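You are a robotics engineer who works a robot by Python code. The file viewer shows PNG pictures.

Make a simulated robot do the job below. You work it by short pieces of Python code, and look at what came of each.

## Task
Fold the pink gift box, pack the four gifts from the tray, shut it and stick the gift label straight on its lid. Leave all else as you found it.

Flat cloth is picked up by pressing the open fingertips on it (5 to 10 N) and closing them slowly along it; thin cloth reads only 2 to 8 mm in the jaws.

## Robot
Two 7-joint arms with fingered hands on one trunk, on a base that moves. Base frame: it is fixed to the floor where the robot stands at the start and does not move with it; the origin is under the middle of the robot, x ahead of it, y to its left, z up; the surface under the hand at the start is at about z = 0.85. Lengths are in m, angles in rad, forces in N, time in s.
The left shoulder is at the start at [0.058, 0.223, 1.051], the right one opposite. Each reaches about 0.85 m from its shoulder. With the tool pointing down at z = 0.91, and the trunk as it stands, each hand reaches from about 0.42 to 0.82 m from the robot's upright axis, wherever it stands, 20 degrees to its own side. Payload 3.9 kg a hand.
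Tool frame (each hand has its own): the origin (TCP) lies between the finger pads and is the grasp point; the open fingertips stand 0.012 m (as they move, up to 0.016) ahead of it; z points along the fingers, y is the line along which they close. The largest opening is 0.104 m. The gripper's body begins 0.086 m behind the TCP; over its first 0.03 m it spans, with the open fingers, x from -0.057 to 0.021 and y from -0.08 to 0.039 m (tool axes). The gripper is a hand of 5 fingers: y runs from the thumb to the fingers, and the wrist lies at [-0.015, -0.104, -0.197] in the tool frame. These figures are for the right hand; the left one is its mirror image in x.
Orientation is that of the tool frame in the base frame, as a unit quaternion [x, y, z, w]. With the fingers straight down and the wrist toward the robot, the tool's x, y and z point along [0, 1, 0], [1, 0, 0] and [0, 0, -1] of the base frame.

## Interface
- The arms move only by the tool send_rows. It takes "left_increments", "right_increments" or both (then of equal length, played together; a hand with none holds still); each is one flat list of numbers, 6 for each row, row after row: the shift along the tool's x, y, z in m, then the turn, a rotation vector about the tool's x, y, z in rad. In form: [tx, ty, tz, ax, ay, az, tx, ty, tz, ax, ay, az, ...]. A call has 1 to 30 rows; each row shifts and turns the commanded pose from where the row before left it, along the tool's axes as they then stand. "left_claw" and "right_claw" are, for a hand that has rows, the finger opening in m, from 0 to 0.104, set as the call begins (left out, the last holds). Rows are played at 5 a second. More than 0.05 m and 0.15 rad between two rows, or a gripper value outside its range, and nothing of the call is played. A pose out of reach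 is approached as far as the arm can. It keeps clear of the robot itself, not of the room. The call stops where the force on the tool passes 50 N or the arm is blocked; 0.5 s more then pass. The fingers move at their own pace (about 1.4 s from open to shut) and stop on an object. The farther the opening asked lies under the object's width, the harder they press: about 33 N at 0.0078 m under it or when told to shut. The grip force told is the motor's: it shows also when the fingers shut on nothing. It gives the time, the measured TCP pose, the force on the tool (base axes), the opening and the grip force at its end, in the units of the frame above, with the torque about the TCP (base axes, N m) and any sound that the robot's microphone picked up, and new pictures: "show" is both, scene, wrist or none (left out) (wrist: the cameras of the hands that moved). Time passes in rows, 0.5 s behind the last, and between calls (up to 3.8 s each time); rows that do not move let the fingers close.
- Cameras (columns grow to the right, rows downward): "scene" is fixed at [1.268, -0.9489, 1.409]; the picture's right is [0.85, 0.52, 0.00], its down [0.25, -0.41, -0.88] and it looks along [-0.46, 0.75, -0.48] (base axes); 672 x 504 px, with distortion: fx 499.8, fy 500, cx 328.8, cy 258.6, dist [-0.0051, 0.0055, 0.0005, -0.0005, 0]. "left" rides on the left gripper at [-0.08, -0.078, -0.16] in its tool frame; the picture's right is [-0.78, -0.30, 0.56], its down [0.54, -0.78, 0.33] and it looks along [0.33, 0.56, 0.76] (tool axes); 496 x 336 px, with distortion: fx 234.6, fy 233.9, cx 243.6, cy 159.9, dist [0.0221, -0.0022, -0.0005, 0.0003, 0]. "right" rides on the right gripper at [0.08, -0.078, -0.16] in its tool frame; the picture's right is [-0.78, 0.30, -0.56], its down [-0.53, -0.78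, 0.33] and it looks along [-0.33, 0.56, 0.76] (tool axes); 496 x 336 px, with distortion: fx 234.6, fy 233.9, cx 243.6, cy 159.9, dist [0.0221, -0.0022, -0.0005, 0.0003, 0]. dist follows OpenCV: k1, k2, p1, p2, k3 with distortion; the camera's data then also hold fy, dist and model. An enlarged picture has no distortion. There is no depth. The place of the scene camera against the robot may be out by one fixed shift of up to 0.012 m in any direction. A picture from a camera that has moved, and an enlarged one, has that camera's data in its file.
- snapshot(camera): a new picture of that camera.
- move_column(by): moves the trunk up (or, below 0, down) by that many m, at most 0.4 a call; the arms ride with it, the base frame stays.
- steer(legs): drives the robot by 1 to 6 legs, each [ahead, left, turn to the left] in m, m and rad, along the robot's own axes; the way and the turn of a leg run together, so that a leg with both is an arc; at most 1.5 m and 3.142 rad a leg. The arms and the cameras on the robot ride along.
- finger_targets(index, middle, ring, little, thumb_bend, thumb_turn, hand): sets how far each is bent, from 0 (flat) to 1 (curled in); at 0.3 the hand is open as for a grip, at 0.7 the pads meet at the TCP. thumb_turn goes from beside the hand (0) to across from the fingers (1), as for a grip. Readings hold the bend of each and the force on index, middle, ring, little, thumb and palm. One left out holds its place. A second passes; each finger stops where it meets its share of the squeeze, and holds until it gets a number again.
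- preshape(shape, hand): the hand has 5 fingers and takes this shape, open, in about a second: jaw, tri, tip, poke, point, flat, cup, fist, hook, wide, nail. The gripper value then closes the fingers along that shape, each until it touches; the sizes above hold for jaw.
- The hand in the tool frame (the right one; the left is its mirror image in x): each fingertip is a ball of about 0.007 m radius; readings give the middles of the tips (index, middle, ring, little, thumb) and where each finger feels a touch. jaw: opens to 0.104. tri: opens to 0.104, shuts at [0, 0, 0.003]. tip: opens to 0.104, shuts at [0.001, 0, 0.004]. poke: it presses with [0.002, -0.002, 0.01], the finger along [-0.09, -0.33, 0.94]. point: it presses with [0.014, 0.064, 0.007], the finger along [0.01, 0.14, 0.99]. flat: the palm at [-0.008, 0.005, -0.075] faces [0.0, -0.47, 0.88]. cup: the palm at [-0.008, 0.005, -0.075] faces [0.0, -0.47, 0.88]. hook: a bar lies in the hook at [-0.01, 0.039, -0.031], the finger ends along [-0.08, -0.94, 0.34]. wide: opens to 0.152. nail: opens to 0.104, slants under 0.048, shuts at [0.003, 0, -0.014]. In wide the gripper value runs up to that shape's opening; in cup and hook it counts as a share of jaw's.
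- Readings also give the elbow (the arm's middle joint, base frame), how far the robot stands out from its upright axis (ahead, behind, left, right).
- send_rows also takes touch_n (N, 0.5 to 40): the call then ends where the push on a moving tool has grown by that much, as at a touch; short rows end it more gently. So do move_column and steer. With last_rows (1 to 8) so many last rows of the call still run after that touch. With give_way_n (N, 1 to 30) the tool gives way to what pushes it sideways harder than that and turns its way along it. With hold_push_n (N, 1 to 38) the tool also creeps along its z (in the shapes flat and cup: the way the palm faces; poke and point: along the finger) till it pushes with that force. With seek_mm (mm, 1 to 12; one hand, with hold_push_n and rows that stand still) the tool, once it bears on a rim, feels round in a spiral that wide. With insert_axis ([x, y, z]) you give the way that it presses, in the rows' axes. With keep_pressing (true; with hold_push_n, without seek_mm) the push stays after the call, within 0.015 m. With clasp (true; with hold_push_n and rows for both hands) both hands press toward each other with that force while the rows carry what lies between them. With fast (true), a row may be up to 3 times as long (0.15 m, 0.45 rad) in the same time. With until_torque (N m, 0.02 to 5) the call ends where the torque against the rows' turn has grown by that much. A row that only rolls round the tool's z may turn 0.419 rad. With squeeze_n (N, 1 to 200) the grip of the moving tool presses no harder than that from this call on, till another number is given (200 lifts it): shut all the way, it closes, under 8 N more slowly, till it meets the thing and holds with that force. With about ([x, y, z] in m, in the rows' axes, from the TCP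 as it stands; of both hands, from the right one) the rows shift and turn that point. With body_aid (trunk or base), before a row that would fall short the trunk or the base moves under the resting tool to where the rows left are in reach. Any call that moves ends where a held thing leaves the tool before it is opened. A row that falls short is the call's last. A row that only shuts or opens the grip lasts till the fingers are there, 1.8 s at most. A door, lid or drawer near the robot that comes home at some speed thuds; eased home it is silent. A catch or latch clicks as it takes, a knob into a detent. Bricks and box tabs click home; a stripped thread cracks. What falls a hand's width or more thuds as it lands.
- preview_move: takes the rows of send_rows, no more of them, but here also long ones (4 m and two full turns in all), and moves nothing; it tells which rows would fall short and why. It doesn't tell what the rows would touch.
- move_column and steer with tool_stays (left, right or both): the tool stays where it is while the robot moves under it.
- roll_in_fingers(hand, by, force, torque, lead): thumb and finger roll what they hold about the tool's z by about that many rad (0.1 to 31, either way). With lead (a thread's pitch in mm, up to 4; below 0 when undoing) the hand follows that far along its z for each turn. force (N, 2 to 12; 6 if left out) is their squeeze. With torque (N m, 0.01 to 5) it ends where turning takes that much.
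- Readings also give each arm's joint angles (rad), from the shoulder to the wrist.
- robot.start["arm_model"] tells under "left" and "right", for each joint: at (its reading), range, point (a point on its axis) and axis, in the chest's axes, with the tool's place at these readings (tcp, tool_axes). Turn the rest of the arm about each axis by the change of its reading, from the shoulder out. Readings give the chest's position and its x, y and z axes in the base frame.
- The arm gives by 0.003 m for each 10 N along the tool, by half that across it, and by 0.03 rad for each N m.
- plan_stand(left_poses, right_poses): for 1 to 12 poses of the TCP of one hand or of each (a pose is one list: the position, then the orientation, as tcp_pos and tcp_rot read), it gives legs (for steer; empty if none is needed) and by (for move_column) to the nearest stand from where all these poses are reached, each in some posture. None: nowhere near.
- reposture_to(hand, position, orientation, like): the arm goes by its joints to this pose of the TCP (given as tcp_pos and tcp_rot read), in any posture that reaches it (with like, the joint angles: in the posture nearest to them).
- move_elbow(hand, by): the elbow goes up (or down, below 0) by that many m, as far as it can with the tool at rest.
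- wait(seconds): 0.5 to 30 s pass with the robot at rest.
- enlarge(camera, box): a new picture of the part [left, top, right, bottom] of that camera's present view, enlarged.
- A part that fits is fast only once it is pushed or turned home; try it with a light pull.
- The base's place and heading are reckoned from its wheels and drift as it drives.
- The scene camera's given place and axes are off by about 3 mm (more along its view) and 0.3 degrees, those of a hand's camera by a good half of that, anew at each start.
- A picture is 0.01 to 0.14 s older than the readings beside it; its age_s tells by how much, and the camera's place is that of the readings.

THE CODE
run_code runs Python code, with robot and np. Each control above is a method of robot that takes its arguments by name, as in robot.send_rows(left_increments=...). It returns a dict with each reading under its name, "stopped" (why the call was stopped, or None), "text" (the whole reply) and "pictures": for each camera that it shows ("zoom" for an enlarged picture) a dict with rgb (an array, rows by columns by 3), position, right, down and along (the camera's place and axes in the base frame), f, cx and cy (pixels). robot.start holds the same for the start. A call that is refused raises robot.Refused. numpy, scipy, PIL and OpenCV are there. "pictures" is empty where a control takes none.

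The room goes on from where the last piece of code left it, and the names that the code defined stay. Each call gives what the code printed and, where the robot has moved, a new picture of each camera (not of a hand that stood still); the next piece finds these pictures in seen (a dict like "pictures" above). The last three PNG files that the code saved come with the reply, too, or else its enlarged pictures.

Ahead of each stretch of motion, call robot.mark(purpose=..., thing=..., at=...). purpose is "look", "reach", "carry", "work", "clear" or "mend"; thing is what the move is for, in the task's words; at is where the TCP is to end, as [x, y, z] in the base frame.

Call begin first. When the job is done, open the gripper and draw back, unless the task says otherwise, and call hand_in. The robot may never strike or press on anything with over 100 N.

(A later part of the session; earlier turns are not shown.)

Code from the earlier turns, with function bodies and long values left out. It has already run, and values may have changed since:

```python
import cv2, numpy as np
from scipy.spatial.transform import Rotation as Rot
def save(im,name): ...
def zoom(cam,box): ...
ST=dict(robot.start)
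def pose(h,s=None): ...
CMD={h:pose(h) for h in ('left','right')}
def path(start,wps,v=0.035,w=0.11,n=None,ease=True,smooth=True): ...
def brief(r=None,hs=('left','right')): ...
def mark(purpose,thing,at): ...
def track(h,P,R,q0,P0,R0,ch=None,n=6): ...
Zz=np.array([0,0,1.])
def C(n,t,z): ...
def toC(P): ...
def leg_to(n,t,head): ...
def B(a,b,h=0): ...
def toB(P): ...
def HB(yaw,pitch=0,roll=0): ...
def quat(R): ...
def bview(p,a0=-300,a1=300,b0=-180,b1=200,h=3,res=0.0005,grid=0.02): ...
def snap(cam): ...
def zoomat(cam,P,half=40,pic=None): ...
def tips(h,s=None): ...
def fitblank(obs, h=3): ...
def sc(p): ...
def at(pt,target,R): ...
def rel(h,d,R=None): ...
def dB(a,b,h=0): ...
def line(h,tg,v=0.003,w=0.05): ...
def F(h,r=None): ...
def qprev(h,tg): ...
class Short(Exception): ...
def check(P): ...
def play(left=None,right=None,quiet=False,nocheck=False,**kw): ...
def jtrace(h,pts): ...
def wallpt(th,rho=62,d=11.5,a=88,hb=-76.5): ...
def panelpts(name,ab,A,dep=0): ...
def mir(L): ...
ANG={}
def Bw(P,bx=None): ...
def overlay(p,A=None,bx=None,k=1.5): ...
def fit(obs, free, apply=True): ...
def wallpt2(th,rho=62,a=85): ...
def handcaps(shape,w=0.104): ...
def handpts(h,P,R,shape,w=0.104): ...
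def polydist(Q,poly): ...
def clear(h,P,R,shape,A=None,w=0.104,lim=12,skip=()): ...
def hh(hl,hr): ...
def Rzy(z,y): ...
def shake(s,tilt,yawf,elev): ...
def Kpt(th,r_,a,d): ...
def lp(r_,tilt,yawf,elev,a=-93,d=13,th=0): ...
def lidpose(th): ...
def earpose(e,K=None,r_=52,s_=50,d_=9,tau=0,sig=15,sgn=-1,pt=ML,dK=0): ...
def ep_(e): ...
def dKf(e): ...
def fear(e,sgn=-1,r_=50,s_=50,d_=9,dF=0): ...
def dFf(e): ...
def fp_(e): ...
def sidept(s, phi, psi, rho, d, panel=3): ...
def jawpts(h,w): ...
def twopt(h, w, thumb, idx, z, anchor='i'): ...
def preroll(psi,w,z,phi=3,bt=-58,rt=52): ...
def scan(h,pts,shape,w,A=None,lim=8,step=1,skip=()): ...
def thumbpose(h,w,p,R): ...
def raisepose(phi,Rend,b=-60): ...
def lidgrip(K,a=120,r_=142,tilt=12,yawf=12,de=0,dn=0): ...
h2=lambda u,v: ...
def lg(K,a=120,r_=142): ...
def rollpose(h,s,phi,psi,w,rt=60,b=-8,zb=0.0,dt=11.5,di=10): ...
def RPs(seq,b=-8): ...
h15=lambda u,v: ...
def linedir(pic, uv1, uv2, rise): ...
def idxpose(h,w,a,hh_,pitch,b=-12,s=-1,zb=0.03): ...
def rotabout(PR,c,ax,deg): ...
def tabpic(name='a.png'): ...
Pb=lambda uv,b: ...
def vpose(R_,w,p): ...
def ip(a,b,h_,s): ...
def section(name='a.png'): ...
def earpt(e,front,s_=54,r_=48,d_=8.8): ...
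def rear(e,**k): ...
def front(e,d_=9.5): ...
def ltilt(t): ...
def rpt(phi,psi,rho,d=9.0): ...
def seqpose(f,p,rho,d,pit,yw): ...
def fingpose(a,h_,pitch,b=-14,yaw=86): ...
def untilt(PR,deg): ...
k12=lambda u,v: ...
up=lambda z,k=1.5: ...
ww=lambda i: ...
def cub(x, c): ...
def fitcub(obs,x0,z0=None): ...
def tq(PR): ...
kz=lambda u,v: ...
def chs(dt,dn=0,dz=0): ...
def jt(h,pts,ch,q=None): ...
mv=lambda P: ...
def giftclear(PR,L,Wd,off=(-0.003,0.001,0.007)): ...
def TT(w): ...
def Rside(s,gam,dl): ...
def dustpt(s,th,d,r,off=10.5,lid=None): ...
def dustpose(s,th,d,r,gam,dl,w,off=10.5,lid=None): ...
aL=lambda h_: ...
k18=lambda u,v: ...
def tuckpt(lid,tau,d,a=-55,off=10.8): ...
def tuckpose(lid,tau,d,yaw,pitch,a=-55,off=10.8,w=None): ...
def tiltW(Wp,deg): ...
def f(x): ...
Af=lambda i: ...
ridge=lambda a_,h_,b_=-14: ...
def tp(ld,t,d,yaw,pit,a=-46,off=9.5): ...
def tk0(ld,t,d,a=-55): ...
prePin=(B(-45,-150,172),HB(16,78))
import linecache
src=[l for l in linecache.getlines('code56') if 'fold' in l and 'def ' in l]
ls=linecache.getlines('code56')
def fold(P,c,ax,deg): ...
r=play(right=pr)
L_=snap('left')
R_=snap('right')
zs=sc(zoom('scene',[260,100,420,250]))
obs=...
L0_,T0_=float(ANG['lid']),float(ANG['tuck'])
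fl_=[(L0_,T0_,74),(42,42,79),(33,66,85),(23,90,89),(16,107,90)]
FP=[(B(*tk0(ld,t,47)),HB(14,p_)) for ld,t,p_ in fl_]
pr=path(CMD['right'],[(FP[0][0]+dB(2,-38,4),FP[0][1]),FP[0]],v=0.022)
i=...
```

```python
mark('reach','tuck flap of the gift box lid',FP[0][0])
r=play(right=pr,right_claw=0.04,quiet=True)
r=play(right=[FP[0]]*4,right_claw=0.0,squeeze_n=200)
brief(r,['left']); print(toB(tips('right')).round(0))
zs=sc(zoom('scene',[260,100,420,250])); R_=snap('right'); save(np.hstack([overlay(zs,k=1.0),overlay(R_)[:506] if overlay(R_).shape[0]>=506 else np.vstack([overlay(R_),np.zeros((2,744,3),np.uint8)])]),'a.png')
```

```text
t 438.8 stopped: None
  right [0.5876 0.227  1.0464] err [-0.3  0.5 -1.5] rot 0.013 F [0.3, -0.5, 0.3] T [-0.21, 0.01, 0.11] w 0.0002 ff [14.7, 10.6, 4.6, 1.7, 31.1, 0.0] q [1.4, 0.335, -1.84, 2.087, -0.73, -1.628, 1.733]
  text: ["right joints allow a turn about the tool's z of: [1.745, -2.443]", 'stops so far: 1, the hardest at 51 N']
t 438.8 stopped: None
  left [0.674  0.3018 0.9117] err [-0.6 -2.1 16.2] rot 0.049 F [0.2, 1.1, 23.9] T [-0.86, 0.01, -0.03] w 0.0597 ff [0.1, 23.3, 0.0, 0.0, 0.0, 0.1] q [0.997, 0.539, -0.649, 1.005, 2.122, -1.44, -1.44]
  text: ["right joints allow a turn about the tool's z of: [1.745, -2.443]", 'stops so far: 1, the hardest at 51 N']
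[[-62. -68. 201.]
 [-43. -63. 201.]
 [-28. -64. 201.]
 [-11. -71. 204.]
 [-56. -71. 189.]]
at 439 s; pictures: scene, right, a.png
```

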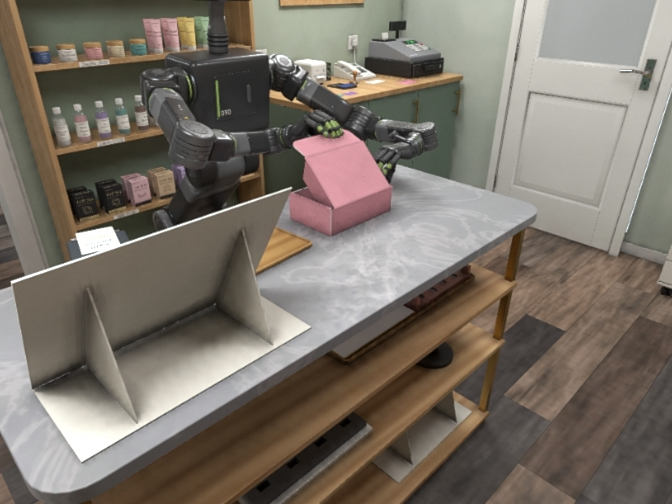

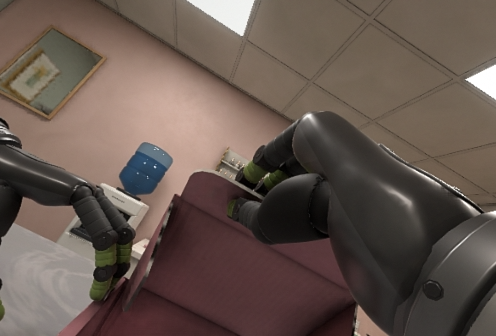

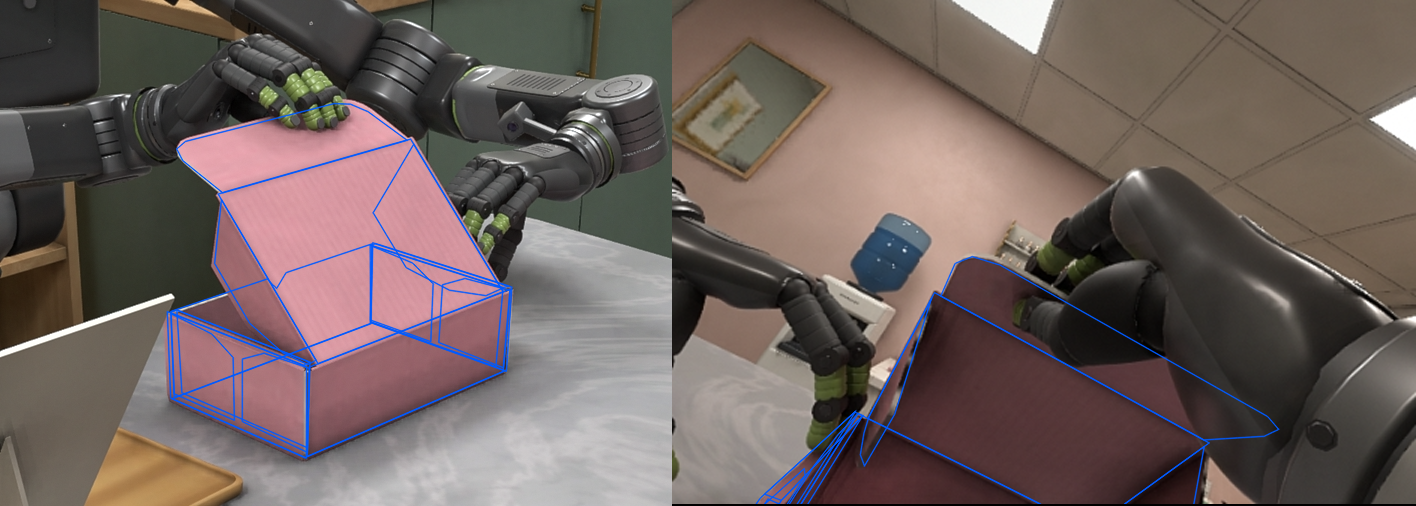

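```python
mark('work','tuck flap of the gift box lid: crease it',FP[-1][0])
r=play(right=path(CMD['right'],FP[1:4],v=0.008))
brief(r,['left']); print(toB(tips('right')).round(0))
A={**ANG,'lid':23,'tuck':90}
zs=sc(zoom('scene',[260,90,420,240])); L_=snap('left'); R_=snap('right'); save(overlay(zs,A,k=1.5),'b.png'); save(np.hstack([overlay(L_,A),overlay(R_,A)]),'a.png')
```

```text
t 441.2 stopped: None
  right [0.6325 0.2155 1.0535] err [-4.9  1.5  4.5] rot 0.022 F [-6.1, 0.8, 9.2] T [-0.47, -0.18, -0.27] w 0.0002 ff [15.1, 14.9, 9.3, 3.5, 32.6, 0.0] q [1.384, 0.291, -1.911, 1.784, -1.014, -1.597, 1.958]
  text: ["right joints allow a turn about the tool's z of: [2.269, -2.967]", 'stops so far: 1, the hardest at 51 N']
t 441.2 stopped: None
  left [0.6737 0.3016 0.912 ] err [-0.9 -2.3 16.5] rot 0.047 F [2.8, -1.5, 22.6] T [-0.79, 0.03, 0.09] w 0.0594 ff [0.2, 22.0, 0.0, 0.0, 0.0, 0.0] q [0.997, 0.538, -0.651, 1.002, 2.121, -1.435, -1.44]
  text: ["right joints allow a turn about the tool's z of: [2.269, -2.967]", 'stops so far: 1, the hardest at 51 N']
[[-61. -23. 208.]
 [-46. -19. 210.]
 [-28. -19. 210.]
 [-10. -28. 208.]
 [-56. -23. 197.]]
at 441 s; pictures: scene, right, b.png, a.png
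```

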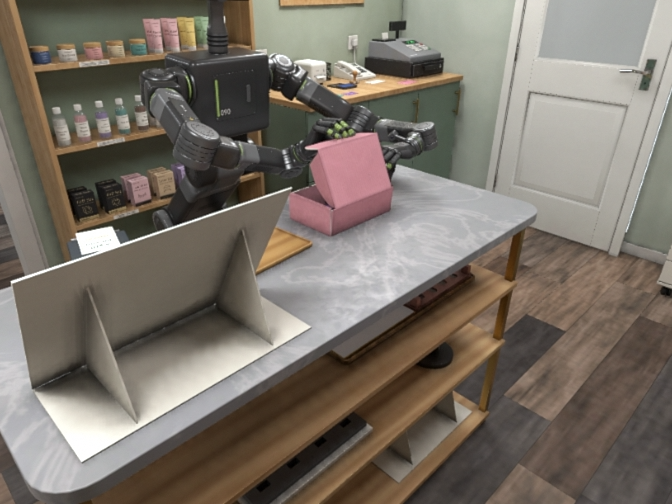

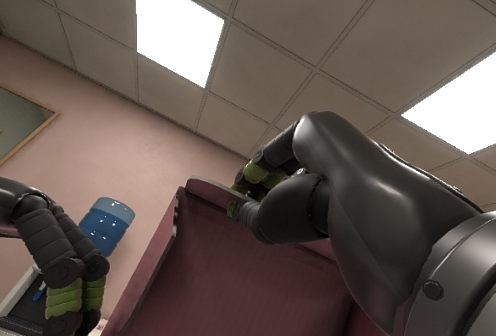

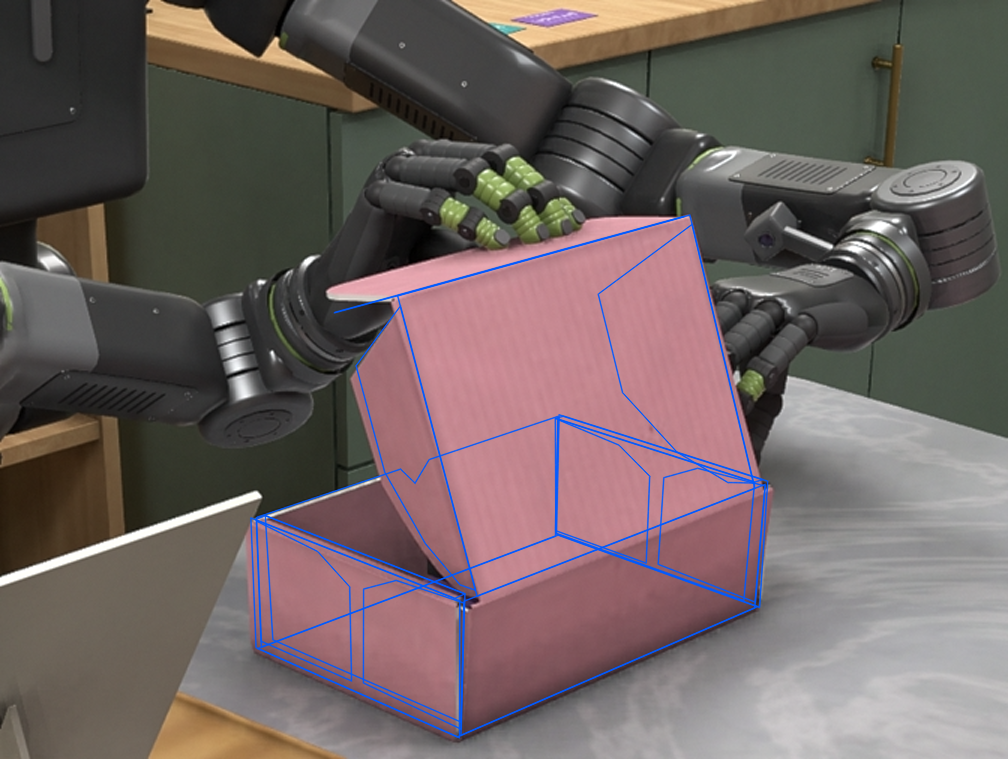

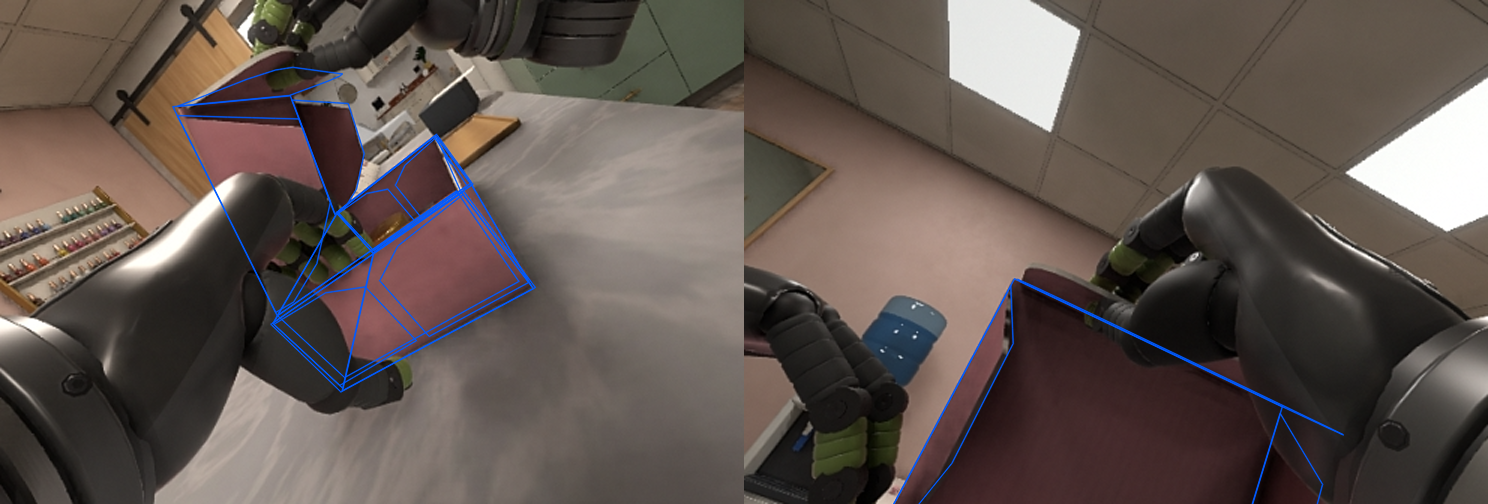

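```python
import inspect
brief()
print('FP');
for p_,R_ in FP: print(toB(p_).round(1), (np.array([dB(1000,0),dB(0,1000),Zz])@R_).round(2).tolist())
print(fl_)
ANG['lid']=23; ANG['tuck']=80
S=sc(snap('scene')); Lc=snap('left'); Rc=snap('right')
zs=sc(zoomat('scene',B(0,0,120),70,S))
save(overlay(zs,k=1.3),'a.png')
save(np.vstack([overlay(Lc,k=1.5),overlay(Rc,k=1.5)]),'b.png')
zl=zoom('left',[200,0,400,150])
save(overlay(zl,k=1.5),'c.png')
print(toB(tips('right')).round(1)); print(toB(tips('left')).round(1))
```

```text
t 441.2 stopped: None
  left [0.6737 0.3016 0.912 ] err [-0.9 -2.3 16.5] rot 0.047 F [2.8, -1.5, 22.6] T [-0.79, 0.03, 0.09] w 0.0594 ff [0.2, 22.0, 0.0, 0.0, 0.0, 0.0] q [0.997, 0.538, -0.651, 1.002, 2.121, -1.435, -1.44]
  right [0.6325 0.2155 1.0535] err [-4.9  1.5  4.5] rot 0.022 F [-6.1, 0.8, 9.2] T [-0.47, -0.18, -0.27] w 0.0002 ff [15.1, 14.9, 9.3, 3.5, 32.6, 0.0] q [1.384, 0.291, -1.911, 1.784, -1.014, -1.597, 1.958]
  text: ["right joints allow a turn about the tool's z of: [2.269, -2.967]", 'stops so far: 1, the hardest at 51 N']
FP
[-55.  -71.4 197.9] [[-0.97, -0.07, -0.23], [-0.24, 0.27, 0.93], [0.0, 0.96, -0.28]]
[-55.  -64.8 197.2] [[-0.97, -0.05, -0.24], [-0.24, 0.19, 0.95], [0.0, 0.98, -0.19]]
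[-55.  -46.2 198.6] [[-0.97, -0.02, -0.24], [-0.24, 0.08, 0.97], [0.0, 1.0, -0.09]]
[-55.  -20.4 199. ] [[-0.97, -0.0, -0.24], [-0.24, 0.02, 0.97], [0.0, 1.0, -0.02]]
[-55.    0.4 197.2] [[-0.97, -0.0, -0.24], [-0.24, 0.0, 0.97], [0.0, 1.0, -0.0]]
[(46.74278903220905, 25.78016339922554, 74), (42, 42, 79), (33, 66, 85), (23, 90, 89), (16, 107, 90)]
[[-60.9 -23.4 208.2]
 [-45.8 -18.9 209.8]
 [-27.9 -18.6 210.3]
 [-10.4 -28.4 208. ]
 [-56.1 -22.9 197.1]]
[[-117.   -13.    82.4]
 [-117.8    4.3   82.3]
 [-119.2   20.4   84.5]
 [-125.1   35.3   97. ]
 [-176.9   -5.5   35.3]]
at 441 s; pictures: a.png, b.png, c.png
```

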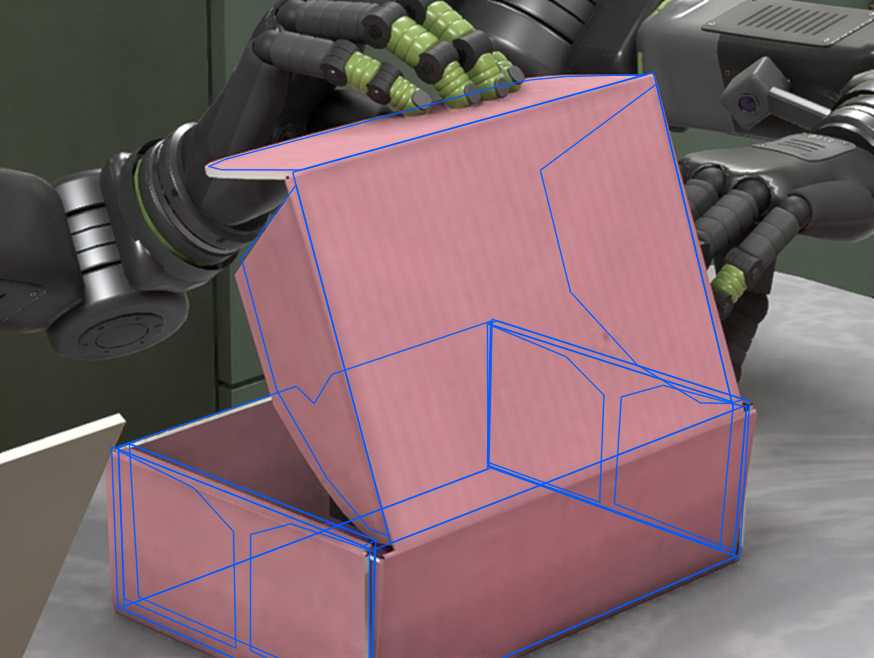

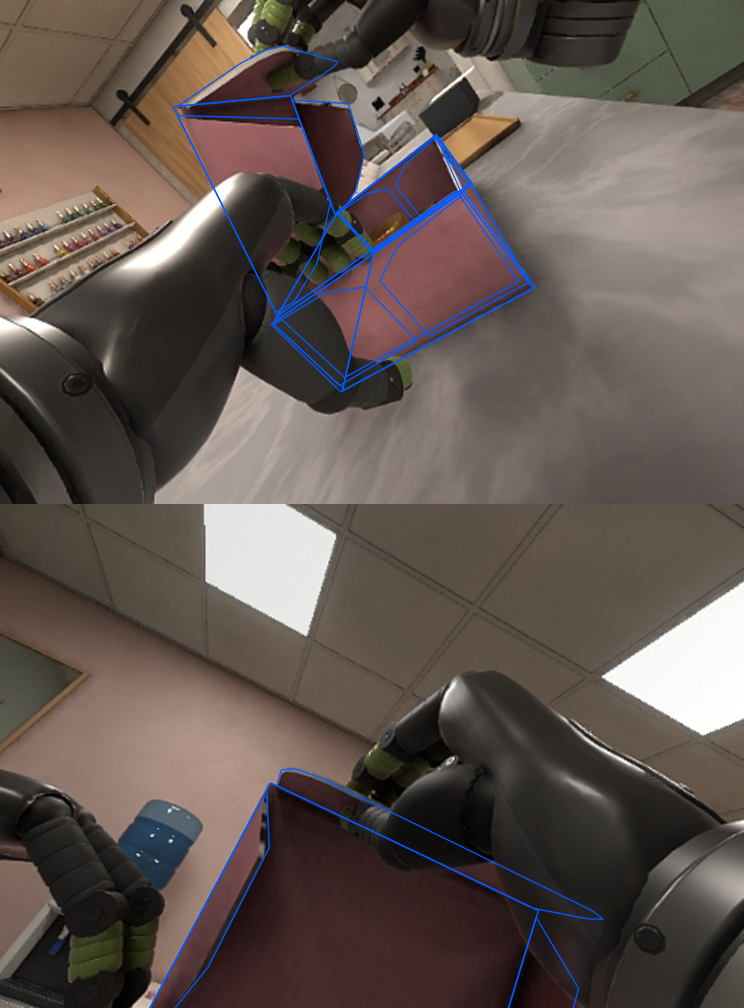

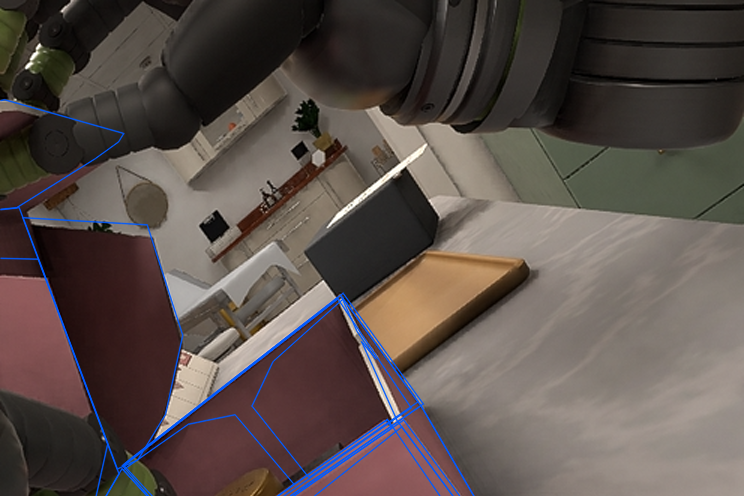

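```python
for ld,t in [(23,80),(20,90),(16,100),(14,105),(12,107),(12,110),(16,107),(20,107),(25,107),(30,107)]:
    print(ld,t,tk0(ld,t,43).round(1), 'dir',88.5+ld+t)
print(toB(CMD['right'][0]), toB(pose('right')[0]))
```

```text
23 80 [-55.  -18.6 207.8] dir 191.5
20 90 [-55.  -10.  205.3] dir 198.5
16 100 [-55.    1.5 204. ] dir 204.5
14 105 [-55.    7.5 203.2] dir 207.5
12 107 [-55.   12.6 204.2] dir 207.5
12 110 [-55.   13.6 202.2] dir 210.5
16 107 [-55.    3.8 199.3] dir 211.5
20 107 [-55.   -4.6 193.8] dir 215.5
25 107 [-55.  -14.5 186.1] dir 220.5
30 107 [-55.  -23.7 177.6] dir 225.5
[-55.     -20.3703 199.0455] [-55.2419 -25.525  203.5   ]
at 441 s; pictures: none, as the robot has not moved
```

```python
W=[(B(-55,-7,197),HB(14,93)),(B(-55,6,193.5),HB(14,96))]
pth=path(CMD['right'],W,v=0.005,w=0.04)
print(len(pth),check({'right':pth})); print(jtrace('right',pth).round(2)[[0,-1]])
mark('work','tuck flap of the gift box',W[-1][0])
r=play(right=pth); brief()
print(toB(tips('right')).round(1))
ANG['lid']=15; ANG['tuck']=103
S=sc(snap('scene')); zs=sc(zoomat('scene',B(0,0,120),70,S))
save(overlay(zs,k=1.3),'a.png')
zl=zoom('left',[100,0,300,135])
save(overlay(zl,k=1.5),'c.png')
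```

```text
7 None
[[ 1.25  0.32 -1.75  1.75 -1.11 -1.46  1.93  0.  ]
 [ 1.    0.28 -1.46  1.56 -1.45 -1.24  2.02  0.  ]]
t 443.4 stopped: None
  right [0.6582 0.2075 1.0502] err [-4.8 -0.1  6.7] rot 0.036 F [-5.6, 0.7, 15.2] T [-0.56, -0.46, -0.27] w 0.0002 ff [17.0, 16.3, 8.2, 6.6, 32.0, 0.0] q [1.365, 0.237, -1.937, 1.571, -1.136, -1.613, 2.098]
  text: ["right joints allow a turn about the tool's z of: [2.094, -3.142]", 'stops so far: 1, the hardest at 51 N']
t 443.4 stopped: None
  left [0.6739 0.3013 0.9121] err [-0.7 -2.6 16.6] rot 0.047 F [3.0, -1.3, 21.9] T [-0.79, 0.06, 0.12] w 0.0593 ff [0.1, 22.0, 0.0, 0.0, 0.0, 0.0] q [0.997, 0.539, -0.651, 1.005, 2.119, -1.433, -1.435]
  right [0.6582 0.2075 1.0502] err [-4.8 -0.1  6.7] rot 0.036 F [-5.6, 0.7, 15.2] T [-0.56, -0.46, -0.27] w 0.0002 ff [17.0, 16.3, 8.2, 6.6, 32.0, 0.0] q [1.365, 0.237, -1.937, 1.571, -1.136, -1.613, 2.098]
  text: ["right joints allow a turn about the tool's z of: [2.094, -3.142]", 'stops so far: 1, the hardest at 51 N']
[[-60.    1.7 206.8]
 [-43.9   7.8 208.6]
 [-25.8   6.4 207.8]
 [ -9.7  -2.2 205.2]
 [-54.8   4.8 194.2]]
at 443 s; pictures: scene, right, a.png, c.png
```

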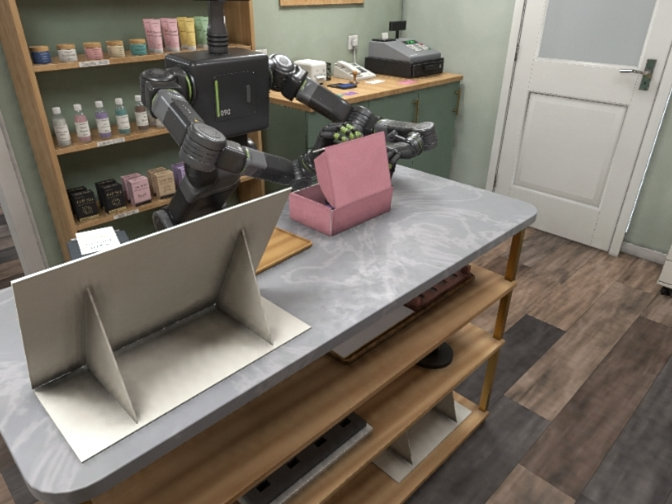

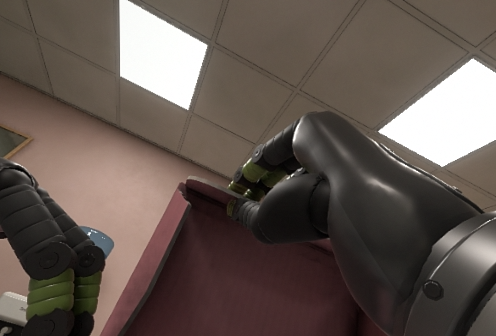

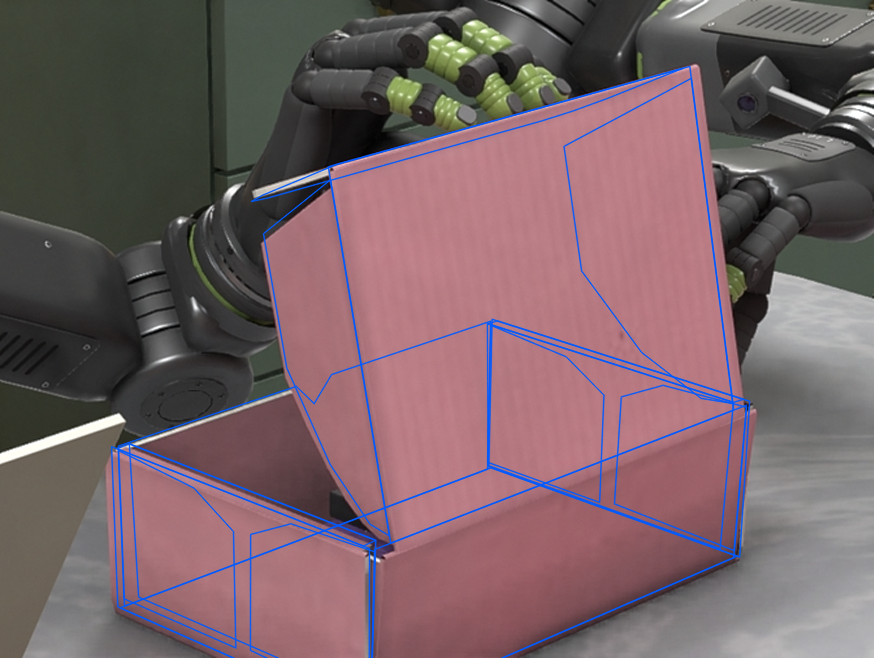

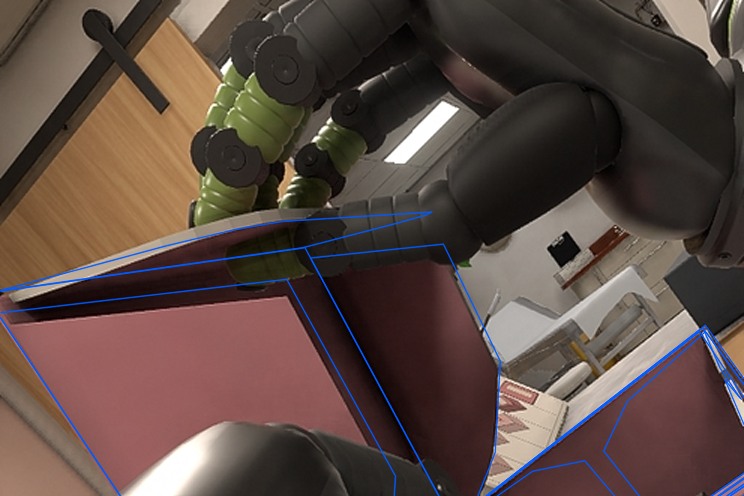

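```python
for w in (0.0,0.06,0.104):
    print(w)
    for c in handcaps('jaw',w): print('  ',c[0],np.round(c[1],3),np.round(c[2],3),c[3])
print(np.array(ST['left_fingertips']), np.array(ST['right_fingertips']))
print([k for k in ST.keys()])
```

```text
0.0
   cuff [-0.013 -0.045 -0.125] [-0.015 -0.104 -0.197] 0.036
   cam [ 0.08  -0.078 -0.16 ] [ 0.08  -0.082 -0.168] 0.024
   camarm [ 0.075 -0.085 -0.17 ] [ 0.    -0.1   -0.195] 0.008
   palm [ 0.008  0.03  -0.083] [ 0.001 -0.03  -0.115] 0.012
   palm [-0.012  0.03  -0.085] [-0.009 -0.03  -0.115] 0.012
   palm [-0.031  0.025 -0.085] [-0.018 -0.03  -0.115] 0.012
   palm [-0.048  0.015 -0.085] [-0.027 -0.03  -0.115] 0.012
   i0 [ 0.008  0.03  -0.083] [ 0.008  0.03  -0.04 ] 0.009
   i1 [ 0.008  0.03  -0.04 ] [ 0.006  0.016 -0.014] 0.008
   i2 [ 0.006  0.016 -0.014] [0.006 0.007 0.004] 0.0068
   m0 [-0.012  0.03  -0.085] [-0.013  0.03  -0.04 ] 0.009
   m1 [-0.013  0.03  -0.04 ] [-0.011  0.016 -0.014] 0.008
   m2 [-0.011  0.016 -0.014] [-0.011  0.007  0.004] 0.0068
   r0 [-0.031  0.025 -0.085] [-0.03   0.03  -0.044] 0.009
   r1 [-0.03   0.03  -0.044] [-0.028  0.016 -0.018] 0.008
   r2 [-0.028  0.016 -0.018] [-0.028  0.007  0.   ] 0.0068
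   l0 [-0.048  0.015 -0.085] [-0.045  0.028 -0.061] 0.009
   l1 [-0.045  0.028 -0.061] [-0.043  0.014 -0.035] 0.008
   l2 [-0.043  0.014 -0.035] [-0.043  0.005 -0.017] 0.0068
   t0 [ 0.005 -0.042 -0.095] [ 0.003 -0.035 -0.055] 0.016
   t1 [ 0.003 -0.035 -0.055] [ 0.001 -0.022 -0.02 ] 0.01
   t2 [ 0.001 -0.022 -0.02 ] [ 0.    -0.007  0.002] 0.0088
0.06
   cuff [-0.013 -0.045 -0.125] [-0.015 -0.104 -0.197] 0.036
   cam [ 0.08  -0.078 -0.16 ] [ 0.08  -0.082 -0.168] 0.024
   camarm [ 0.075 -0.085 -0.17 ] [ 0.    -0.1   -0.195] 0.008
   palm [ 0.008  0.03  -0.083] [ 0.001 -0.03  -0.115] 0.012
   palm [-0.012  0.03  -0.085] [-0.009 -0.03  -0.115] 0.012
   palm [-0.031  0.025 -0.085] [-0.018 -0.03  -0.115] 0.012
   palm [-0.048  0.015 -0.085] [-0.027 -0.03  -0.115] 0.012
   i0 [ 0.008  0.03  -0.083] [ 0.008  0.048 -0.04 ] 0.009
   i1 [ 0.008  0.048 -0.04 ] [ 0.006  0.044 -0.014] 0.008
   i2 [ 0.006  0.044 -0.014] [0.006 0.037 0.004] 0.0068
   m0 [-0.012  0.03  -0.085] [-0.013  0.048 -0.04 ] 0.009
   m1 [-0.013  0.048 -0.04 ] [-0.011  0.044 -0.014] 0.008
   m2 [-0.011  0.044 -0.014] [-0.011  0.037  0.004] 0.0068
   r0 [-0.031  0.025 -0.085] [-0.03   0.048 -0.044] 0.009
   r1 [-0.03   0.048 -0.044] [-0.028  0.044 -0.018] 0.008
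   r2 [-0.028  0.044 -0.018] [-0.028  0.037  0.   ] 0.0068
   l0 [-0.048  0.015 -0.085] [-0.045  0.046 -0.061] 0.009
   l1 [-0.045  0.046 -0.061] [-0.043  0.042 -0.035] 0.008
   l2 [-0.043  0.042 -0.035] [-0.043  0.035 -0.017] 0.0068
   t0 [ 0.005 -0.042 -0.095] [ 0.003 -0.044 -0.055] 0.016
   t1 [ 0.003 -0.044 -0.055] [ 0.001 -0.045 -0.02 ] 0.01
   t2 [ 0.001 -0.045 -0.02 ] [ 0.    -0.037  0.002] 0.0088
0.104
   cuff [-0.013 -0.045 -0.125] [-0.015 -0.104 -0.197] 0.036
   cam [ 0.08  -0.078 -0.16 ] [ 0.08  -0.082 -0.168] 0.024
   camarm [ 0.075 -0.085 -0.17 ] [ 0.    -0.1   -0.195] 0.008
   palm [ 0.008  0.03  -0.083] [ 0.001 -0.03  -0.115] 0.012
   palm [-0.012  0.03  -0.085] [-0.009 -0.03  -0.115] 0.012
   palm [-0.031  0.025 -0.085] [-0.018 -0.03  -0.115] 0.012
   palm [-0.048  0.015 -0.085] [-0.027 -0.03  -0.115] 0.012
   i0 [ 0.008  0.03  -0.083] [ 0.008  0.062 -0.04 ] 0.009
   i1 [ 0.008  0.062 -0.04 ] [ 0.006  0.064 -0.014] 0.008
   i2 [ 0.006  0.064 -0.014] [0.006 0.059 0.004] 0.0068
   m0 [-0.012  0.03  -0.085] [-0.013  0.062 -0.04 ] 0.009
   m1 [-0.013  0.062 -0.04 ] [-0.011  0.064 -0.014] 0.008
   m2 [-0.011  0.064 -0.014] [-0.011  0.059  0.004] 0.0068
   r0 [-0.031  0.025 -0.085] [-0.03   0.062 -0.044] 0.009
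   r1 [-0.03   0.062 -0.044] [-0.028  0.064 -0.018] 0.008
   r2 [-0.028  0.064 -0.018] [-0.028  0.059  0.   ] 0.0068
   l0 [-0.048  0.015 -0.085] [-0.045  0.06  -0.061] 0.009
   l1 [-0.045  0.06  -0.061] [-0.043  0.062 -0.035] 0.008
   l2 [-0.043  0.062 -0.035] [-0.043  0.057 -0.017] 0.0068
   t0 [ 0.005 -0.042 -0.095] [ 0.003 -0.05  -0.055] 0.016
   t1 [ 0.003 -0.05  -0.055] [ 0.001 -0.062 -0.02 ] 0.01
   t2 [ 0.001 -0.062 -0.02 ] [ 0.    -0.059  0.002] 0.0088
[[-0.0062  0.0376  0.0037]
 [ 0.0111  0.0368  0.0036]
 [ 0.0272  0.037   0.0013]
 [ 0.0424  0.0401 -0.0119]
 [ 0.0008 -0.0386  0.0034]] [[ 0.0059  0.0064  0.0027]
 [-0.0112  0.0076  0.005 ]
 [-0.0285  0.0072 -0.0007]
 [-0.0421  0.006  -0.013 ]
 [ 0.0003 -0.0064  0.0028]]
['stopped', 'text', 't', 'left_tcp_pos', 'left_tcp_rot', 'left_contact_force', 'left_wrist_torque', 'left_grip_width', 'left_grasp_force', 'left_shape', 'left_bend', 'left_finger forces', 'left_fingertips', 'left_joint angles', 'left_elbow', 'right_tcp_pos', 'right_tcp_rot', 'right_contact_force', 'right_wrist_torque', 'right_grip_width', 'right_grasp_force', 'right_shape', 'right_bend', 'right_finger forces', 'right_fingertips', 'right_joint angles', 'right_elbow', 'trunk travel left (down, up)', 'robot x, y, heading', 'stands out', 'chest position', 'chest axes', 'pictures', 'arm_model', "right joints allow a turn about the tool's z of", 'right_touch', 'stopped in row 6 (right hand)', 'left_mean force', 'right_mean force', "left joints allow a turn about the tool's z of", 'stopped in row 4 (right hand)', 'left_touch', 'stopped in row 6 (left hand)', 'stopped in row 3 (right hand)', 'left_still pressing with', 'stopped in row 9 (right hand)', 'right hand out of reach, approached as far as the arm can', 'stopped in row 4 (left hand)', 'stops so far',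 'stopped in row 9 (left hand)', 'heard', 'stopped in row 10 (right hand)', 'stopped in row 7 (right hand)']
at 443 s; pictures: none, as the robot has not moved
```

```python
wT=0.056
MT=np.array([-0.011,wT/2+0.007,0.0036])
def fpush(ld,t,d,yaw,pit,a=-40,off=9.5): return at(MT,B(*tuckpt(ld,t,d,a,off)),HB(yaw,pit))
def pin(ld,t,pit,d=50,yaw=14): return (B(*tuckpt(ld,t,d,-55,-1.0)),HB(yaw,pit))
print(tuckpt(14,100,50,-55,-1.0), toB(pose('right')[0]))
PA=[pin(24,88,92),pin(34,75,88),pin(42,62,84)]
for p_ in PA: print(toB(p_[0]).round(1))
seq=[(43,60,57,12,80,11),(52,74,55,10,74,9.5),(57,92,51,8,66,9.5),(59,108,47,6,58,9.5),(65,109,46,6,56,9.5),(69,108,45,6,55,9.5)]
PB=[fpush(ld,t,d,y_,p_,off=o) for ld,t,d,y_,p_,o in seq]
for s_,(P,R) in zip(seq,PB):
    print(s_,'tip',tuckpt(s_[0],s_[1],s_[2],-40,s_[5]).round(1),'edge',tuckpt(s_[0],s_[1],68,0,2.5).round(1),'tcp',toB(P).round(0),clear('right',P,R,'jaw',{'lid':s_[0],'tuck':s_[1]},w=wT,lim=12))
pth=path(CMD['right'],PA+PB,v=0.012,w=0.08)
print(len(pth),check({'right':pth})); print(jtrace('right',PA+PB).round(2))
```

```text
[-55.       0.3653 201.8857] [-53.7614   1.3506 200.2   ]
[-55.  -25.1 195.7]
[-55.  -49.  186.2]
[-55.  -66.9 178. ]
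(43, 60, 57, 12, 80, 11) tip [-40.  -78.4 187.5] edge [  0.  -87.4 177. ] tcp [-49. -90. 154.] tuck/m2:1 tuck/i2:2 tuck/r2:2 tuck/l2:6
(52, 74, 55, 10, 74, 9.5) tip [-40.  -87.3 147.9] edge [  0.  -94.  134.8] tcp [ -49. -102.  115.] tuck/m2:-1 tuck/r2:1 tuck/i2:1 tuck/l2:11
(57, 92, 51, 8, 66, 9.5) tip [-40.  -79.8 123. ] edge [  0.  -83.  104.9] tcp [-48. -99.  92.] tuck/m2:-1 tuck/r2:1 tuck/i2:1
(59, 108, 47, 6, 58, 9.5) tip [-40.  -68.2 113.4] edge [  0.  -66.7  91.3] tcp [-49. -91.  86.] tuck/m2:-1 tuck/i2:1 tuck/r2:1
(65, 109, 46, 6, 56, 9.5) tip [-40.  -70.3  98.6] edge [  0.  -66.3  75.9] tcp [-49. -94.  72.] tuck/m2:-1 tuck/i2:1 tuck/r2:1 tuck/m1:11
(69, 108, 45, 6, 55, 9.5) tip [-40.  -72.2  89.4] edge [  0.  -67.1  65.9] tcp [-49. -96.  63.] F/i2:4 F/m2:5 F/r2:6 tuck/m2:-1 tuck/r2:1 tuck/i2:1 tuck/m1:10 tuck/r1:12 tuck/i1:12
20 None
[[ 1.22  0.31 -1.75  1.73 -1.18 -1.48  1.94  0.01]
 [ 1.11  0.34 -1.65  1.84 -1.19 -1.42  1.82  0.  ]
 [ 1.02  0.36 -1.59  1.92 -1.17 -1.37  1.71  0.  ]
 [ 0.9   0.36 -1.54  1.98 -1.19 -1.38  1.61  0.  ]
 [ 0.77  0.34 -1.5   1.98 -1.18 -1.37  1.54  0.  ]
 [ 0.71  0.31 -1.42  1.99 -1.07 -1.36  1.44  0.  ]
 [ 0.67  0.26 -1.32  2.01 -0.91 -1.37  1.3   0.  ]
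 [ 0.62  0.26 -1.29  2.   -0.91 -1.34  1.28  0.  ]
 [ 0.58  0.25 -1.26  2.   -0.92 -1.32  1.27  0.  ]]
at 443 s; pictures: scene
```

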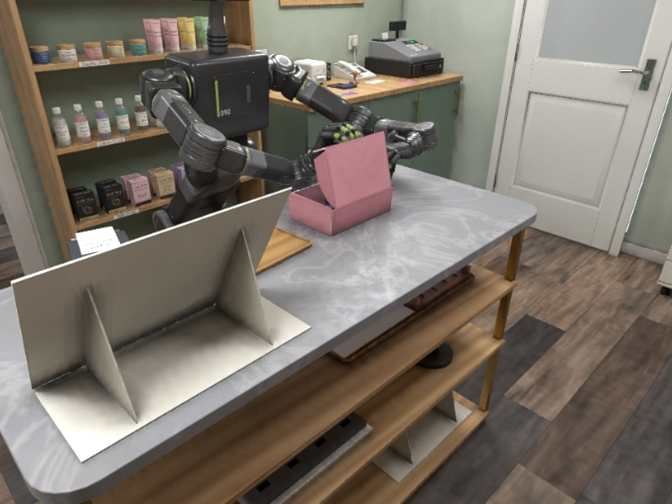

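```python
pth=path(CMD['right'],PA,v=0.012,w=0.06)
mark('work','lid of the gift box',PA[-1][0])
r=play(right=pth); brief(hs=('left',)); print(ST['right_elbow'],toC(np.array(ST['right_elbow'])))
print(toB(tips('right')).round(1))
ANG['lid']=42; ANG['tuck']=62
S=sc(snap('scene')); zs=sc(zoomat('scene',B(0,0,110),70,S))
save(overlay(zs,k=1.3),'a.png')
zl=zoom('left',[160,0,360,135])
save(overlay(zl,k=1.5),'c.png')
```

```text
t 445.2 stopped: None
  right [0.5898 0.2248 1.0276] err [-2.5 -0.6 -0.4] rot 0.015 F [-2.6, -0.5, 2.9] T [-0.24, -0.04, -0.05] w 0.0002 ff [15.2, 12.3, 3.2, 2.4, 30.8, 0.0] q [1.34, 0.304, -1.937, 1.941, -0.988, -1.674, 1.847]
  text: ["right joints allow a turn about the tool's z of: [2.269, -2.793]", 'stops so far: 1, the hardest at 51 N']
t 445.2 stopped: None
  left [0.6743 0.3013 0.9119] err [-0.3 -2.6 16.4] rot 0.046 F [1.3, 0.1, 23.0] T [-0.8, 0.02, 0.04] w 0.0595 ff [0.2, 22.6, 0.1, 0.0, 0.1, 0.0] q [0.997, 0.539, -0.649, 1.005, 2.122, -1.436, -1.436]
  text: ["right joints allow a turn about the tool's z of: [2.269, -2.793]", 'stops so far: 1, the hardest at 51 N']
[0.3505, -0.0765, 1.0377] [0.3585 0.0131 1.0377]
[[-60.1 -67.4 182.9]
 [-44.6 -62.1 183.2]
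 [-26.7 -62.8 183.9]
 [ -9.  -70.6 183.3]
 [-54.6 -67.1 171. ]]
at 445 s; pictures: scene, right, a.png, c.png
```

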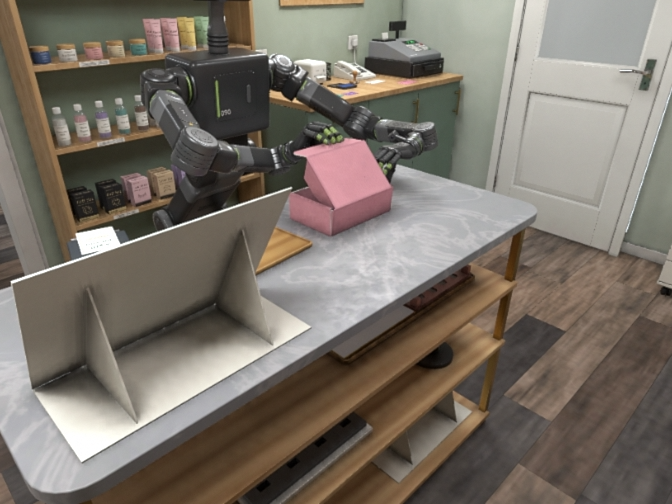

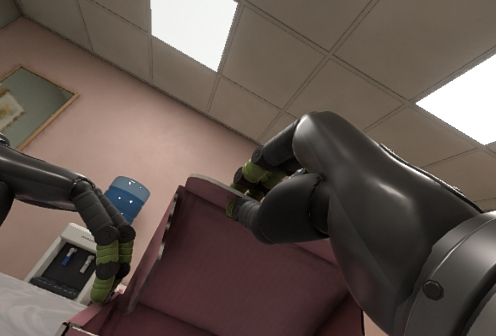

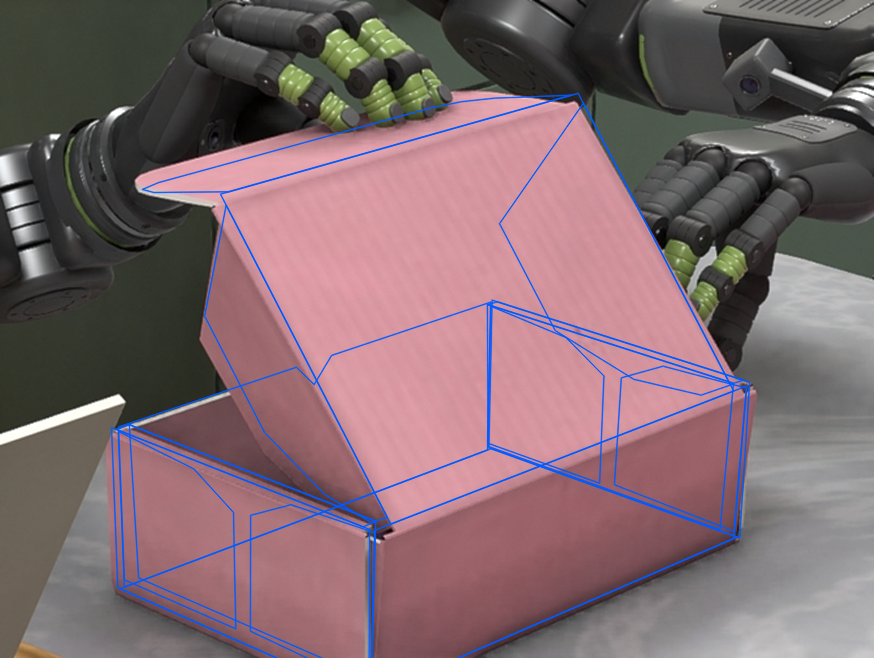

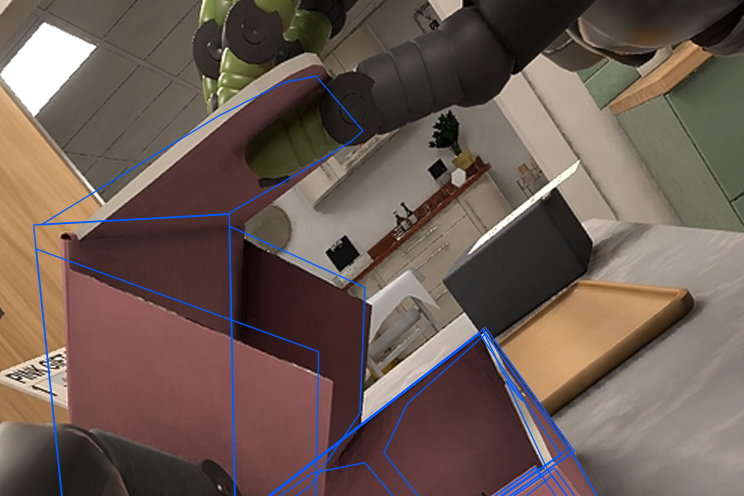

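```python
best=[]
for ld,t in [(45,54),(46,51)]:
    A={**ANG,'lid':ld,'tuck':t}
    best.append(np.hstack([overlay(zs,A,k=1.0)[:400,:500],overlay(zl,A,k=400/336)[:400,:500]]))
    print(ld,t,[tuckpt(ld,t,d,-55,1.25).round(1) for d in (0,40,45,50,68)])
save(np.vstack(best),'a.png')
print(toB(pose('right')[0]))
```

```text
Traceback (most recent call last):
  File "code276", line 4, in <module>
    best.append(np.hstack([overlay(zs,A,k=1.0)[:400,:500],overlay(zl,A,k=400/336)[:400,:500]]))
                ~~~~~~~~~^^^^^^^^^^^^^^^^^^^^^^^^^^^^^^^^^^^^^^^^^^^^^^^^^^^^^^^^^^^^^^^^^^^^^
ValueError: all the input array dimensions except for the concatenation axis must match exactly, but along dimension 0, the array at index 0 has size 400 and the array at index 1 has size 394
at 445 s; pictures: none, as the robot has not moved
```

```python
best=[]
for ld,t in [(45,54),(46,50)]:
    A={**ANG,'lid':ld,'tuck':t}
    best.append(np.hstack([overlay(zs,A,k=1.0)[:390,:500],overlay(zl,A,k=1.25)[:390,:500]]))
    print(ld,t,[tuckpt(ld,t,d,-55,1.25).round(1) for d in (0,40,45,50,68)])
save(np.vstack(best),'a.png')
print(toB(pose('right')[0]))
```

```text
45 54 [array([-55. , -24.3, 185.8]), array([-55. , -64. , 180.6]), array([-55. , -68.9, 179.9]), array([-55. , -73.9, 179.3]), array([-55. , -91.7, 176.9])]
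46 50 [array([-55. , -26.1, 184. ]), array([-55. , -66. , 180.9]), array([-55. , -71. , 180.5]), array([-55. , -76. , 180.1]), array([-55. , -93.9, 178.7])]
[-53.8308 -69.2032 177.6   ]
at 445 s; pictures: a.png
```

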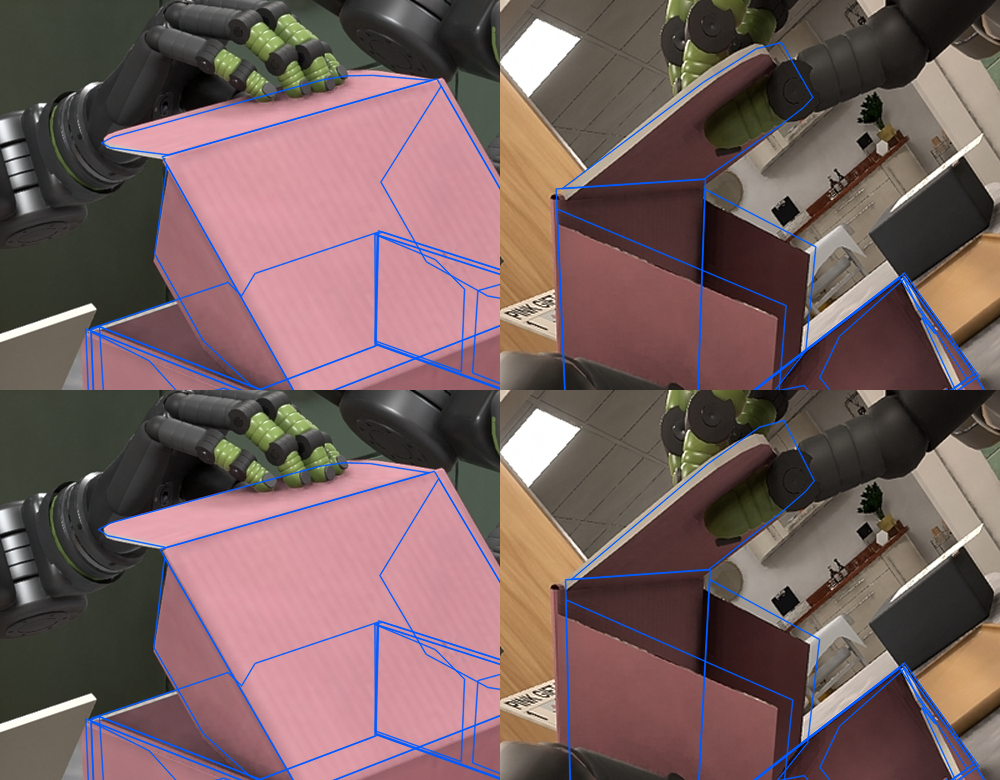

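```python
ANG['lid']=45; ANG['tuck']=54
tg=fpush(42,52,57,12,82,off=12)
print(toB(tg[0]), clear('right',*tg,'jaw',{'lid':42,'tuck':52},w=wT))
pth=[CMD['right']]+path(CMD['right'],[tg],n=4)
mark('work','tuck flap of the gift box',tg[0])
r=play(right=pth,right_claw=wT)
print(toB(tips('right')).round(1))
ANG['lid']=42; ANG['tuck']=52
S=sc(snap('scene')); zs=sc(zoomat('scene',B(0,0,110),70,S))
save(overlay(zs,k=1.3),'a.png')
zl=zoom('left',[160,0,360,135])
save(overlay(zl,k=1.5),'c.png')
```

```text
[-49.0057 -86.3495 165.1209] tuck/m2:2 tuck/i2:2 tuck/r2:3 tuck/l2:4 tuck/m1:11
t 448.2 stopped: None
  right [0.5702 0.2242 1.0141] err [-1.8 -0.1 -1. ] rot 0.008 F [-0.1, -0.3, 0.0] T [0.01, 0.01, 0.01] w 0.0544 ff [0.0, 0.1, 0.0, 0.1, 0.1, 0.0] q [1.258, 0.318, -1.897, 2.0, -1.012, -1.695, 1.759]
  text: ["right joints allow a turn about the tool's z of: [2.094, -2.793]", 'stops so far: 1, the hardest at 51 N']
[[-56.1 -80.4 198.5]
 [-40.1 -76.5 197.9]
 [-22.  -76.5 199.5]
 [ -4.8 -85.4 203.3]
 [-47.6 -90.  127.7]]
at 448 s; pictures: scene, right, a.png, c.png
```

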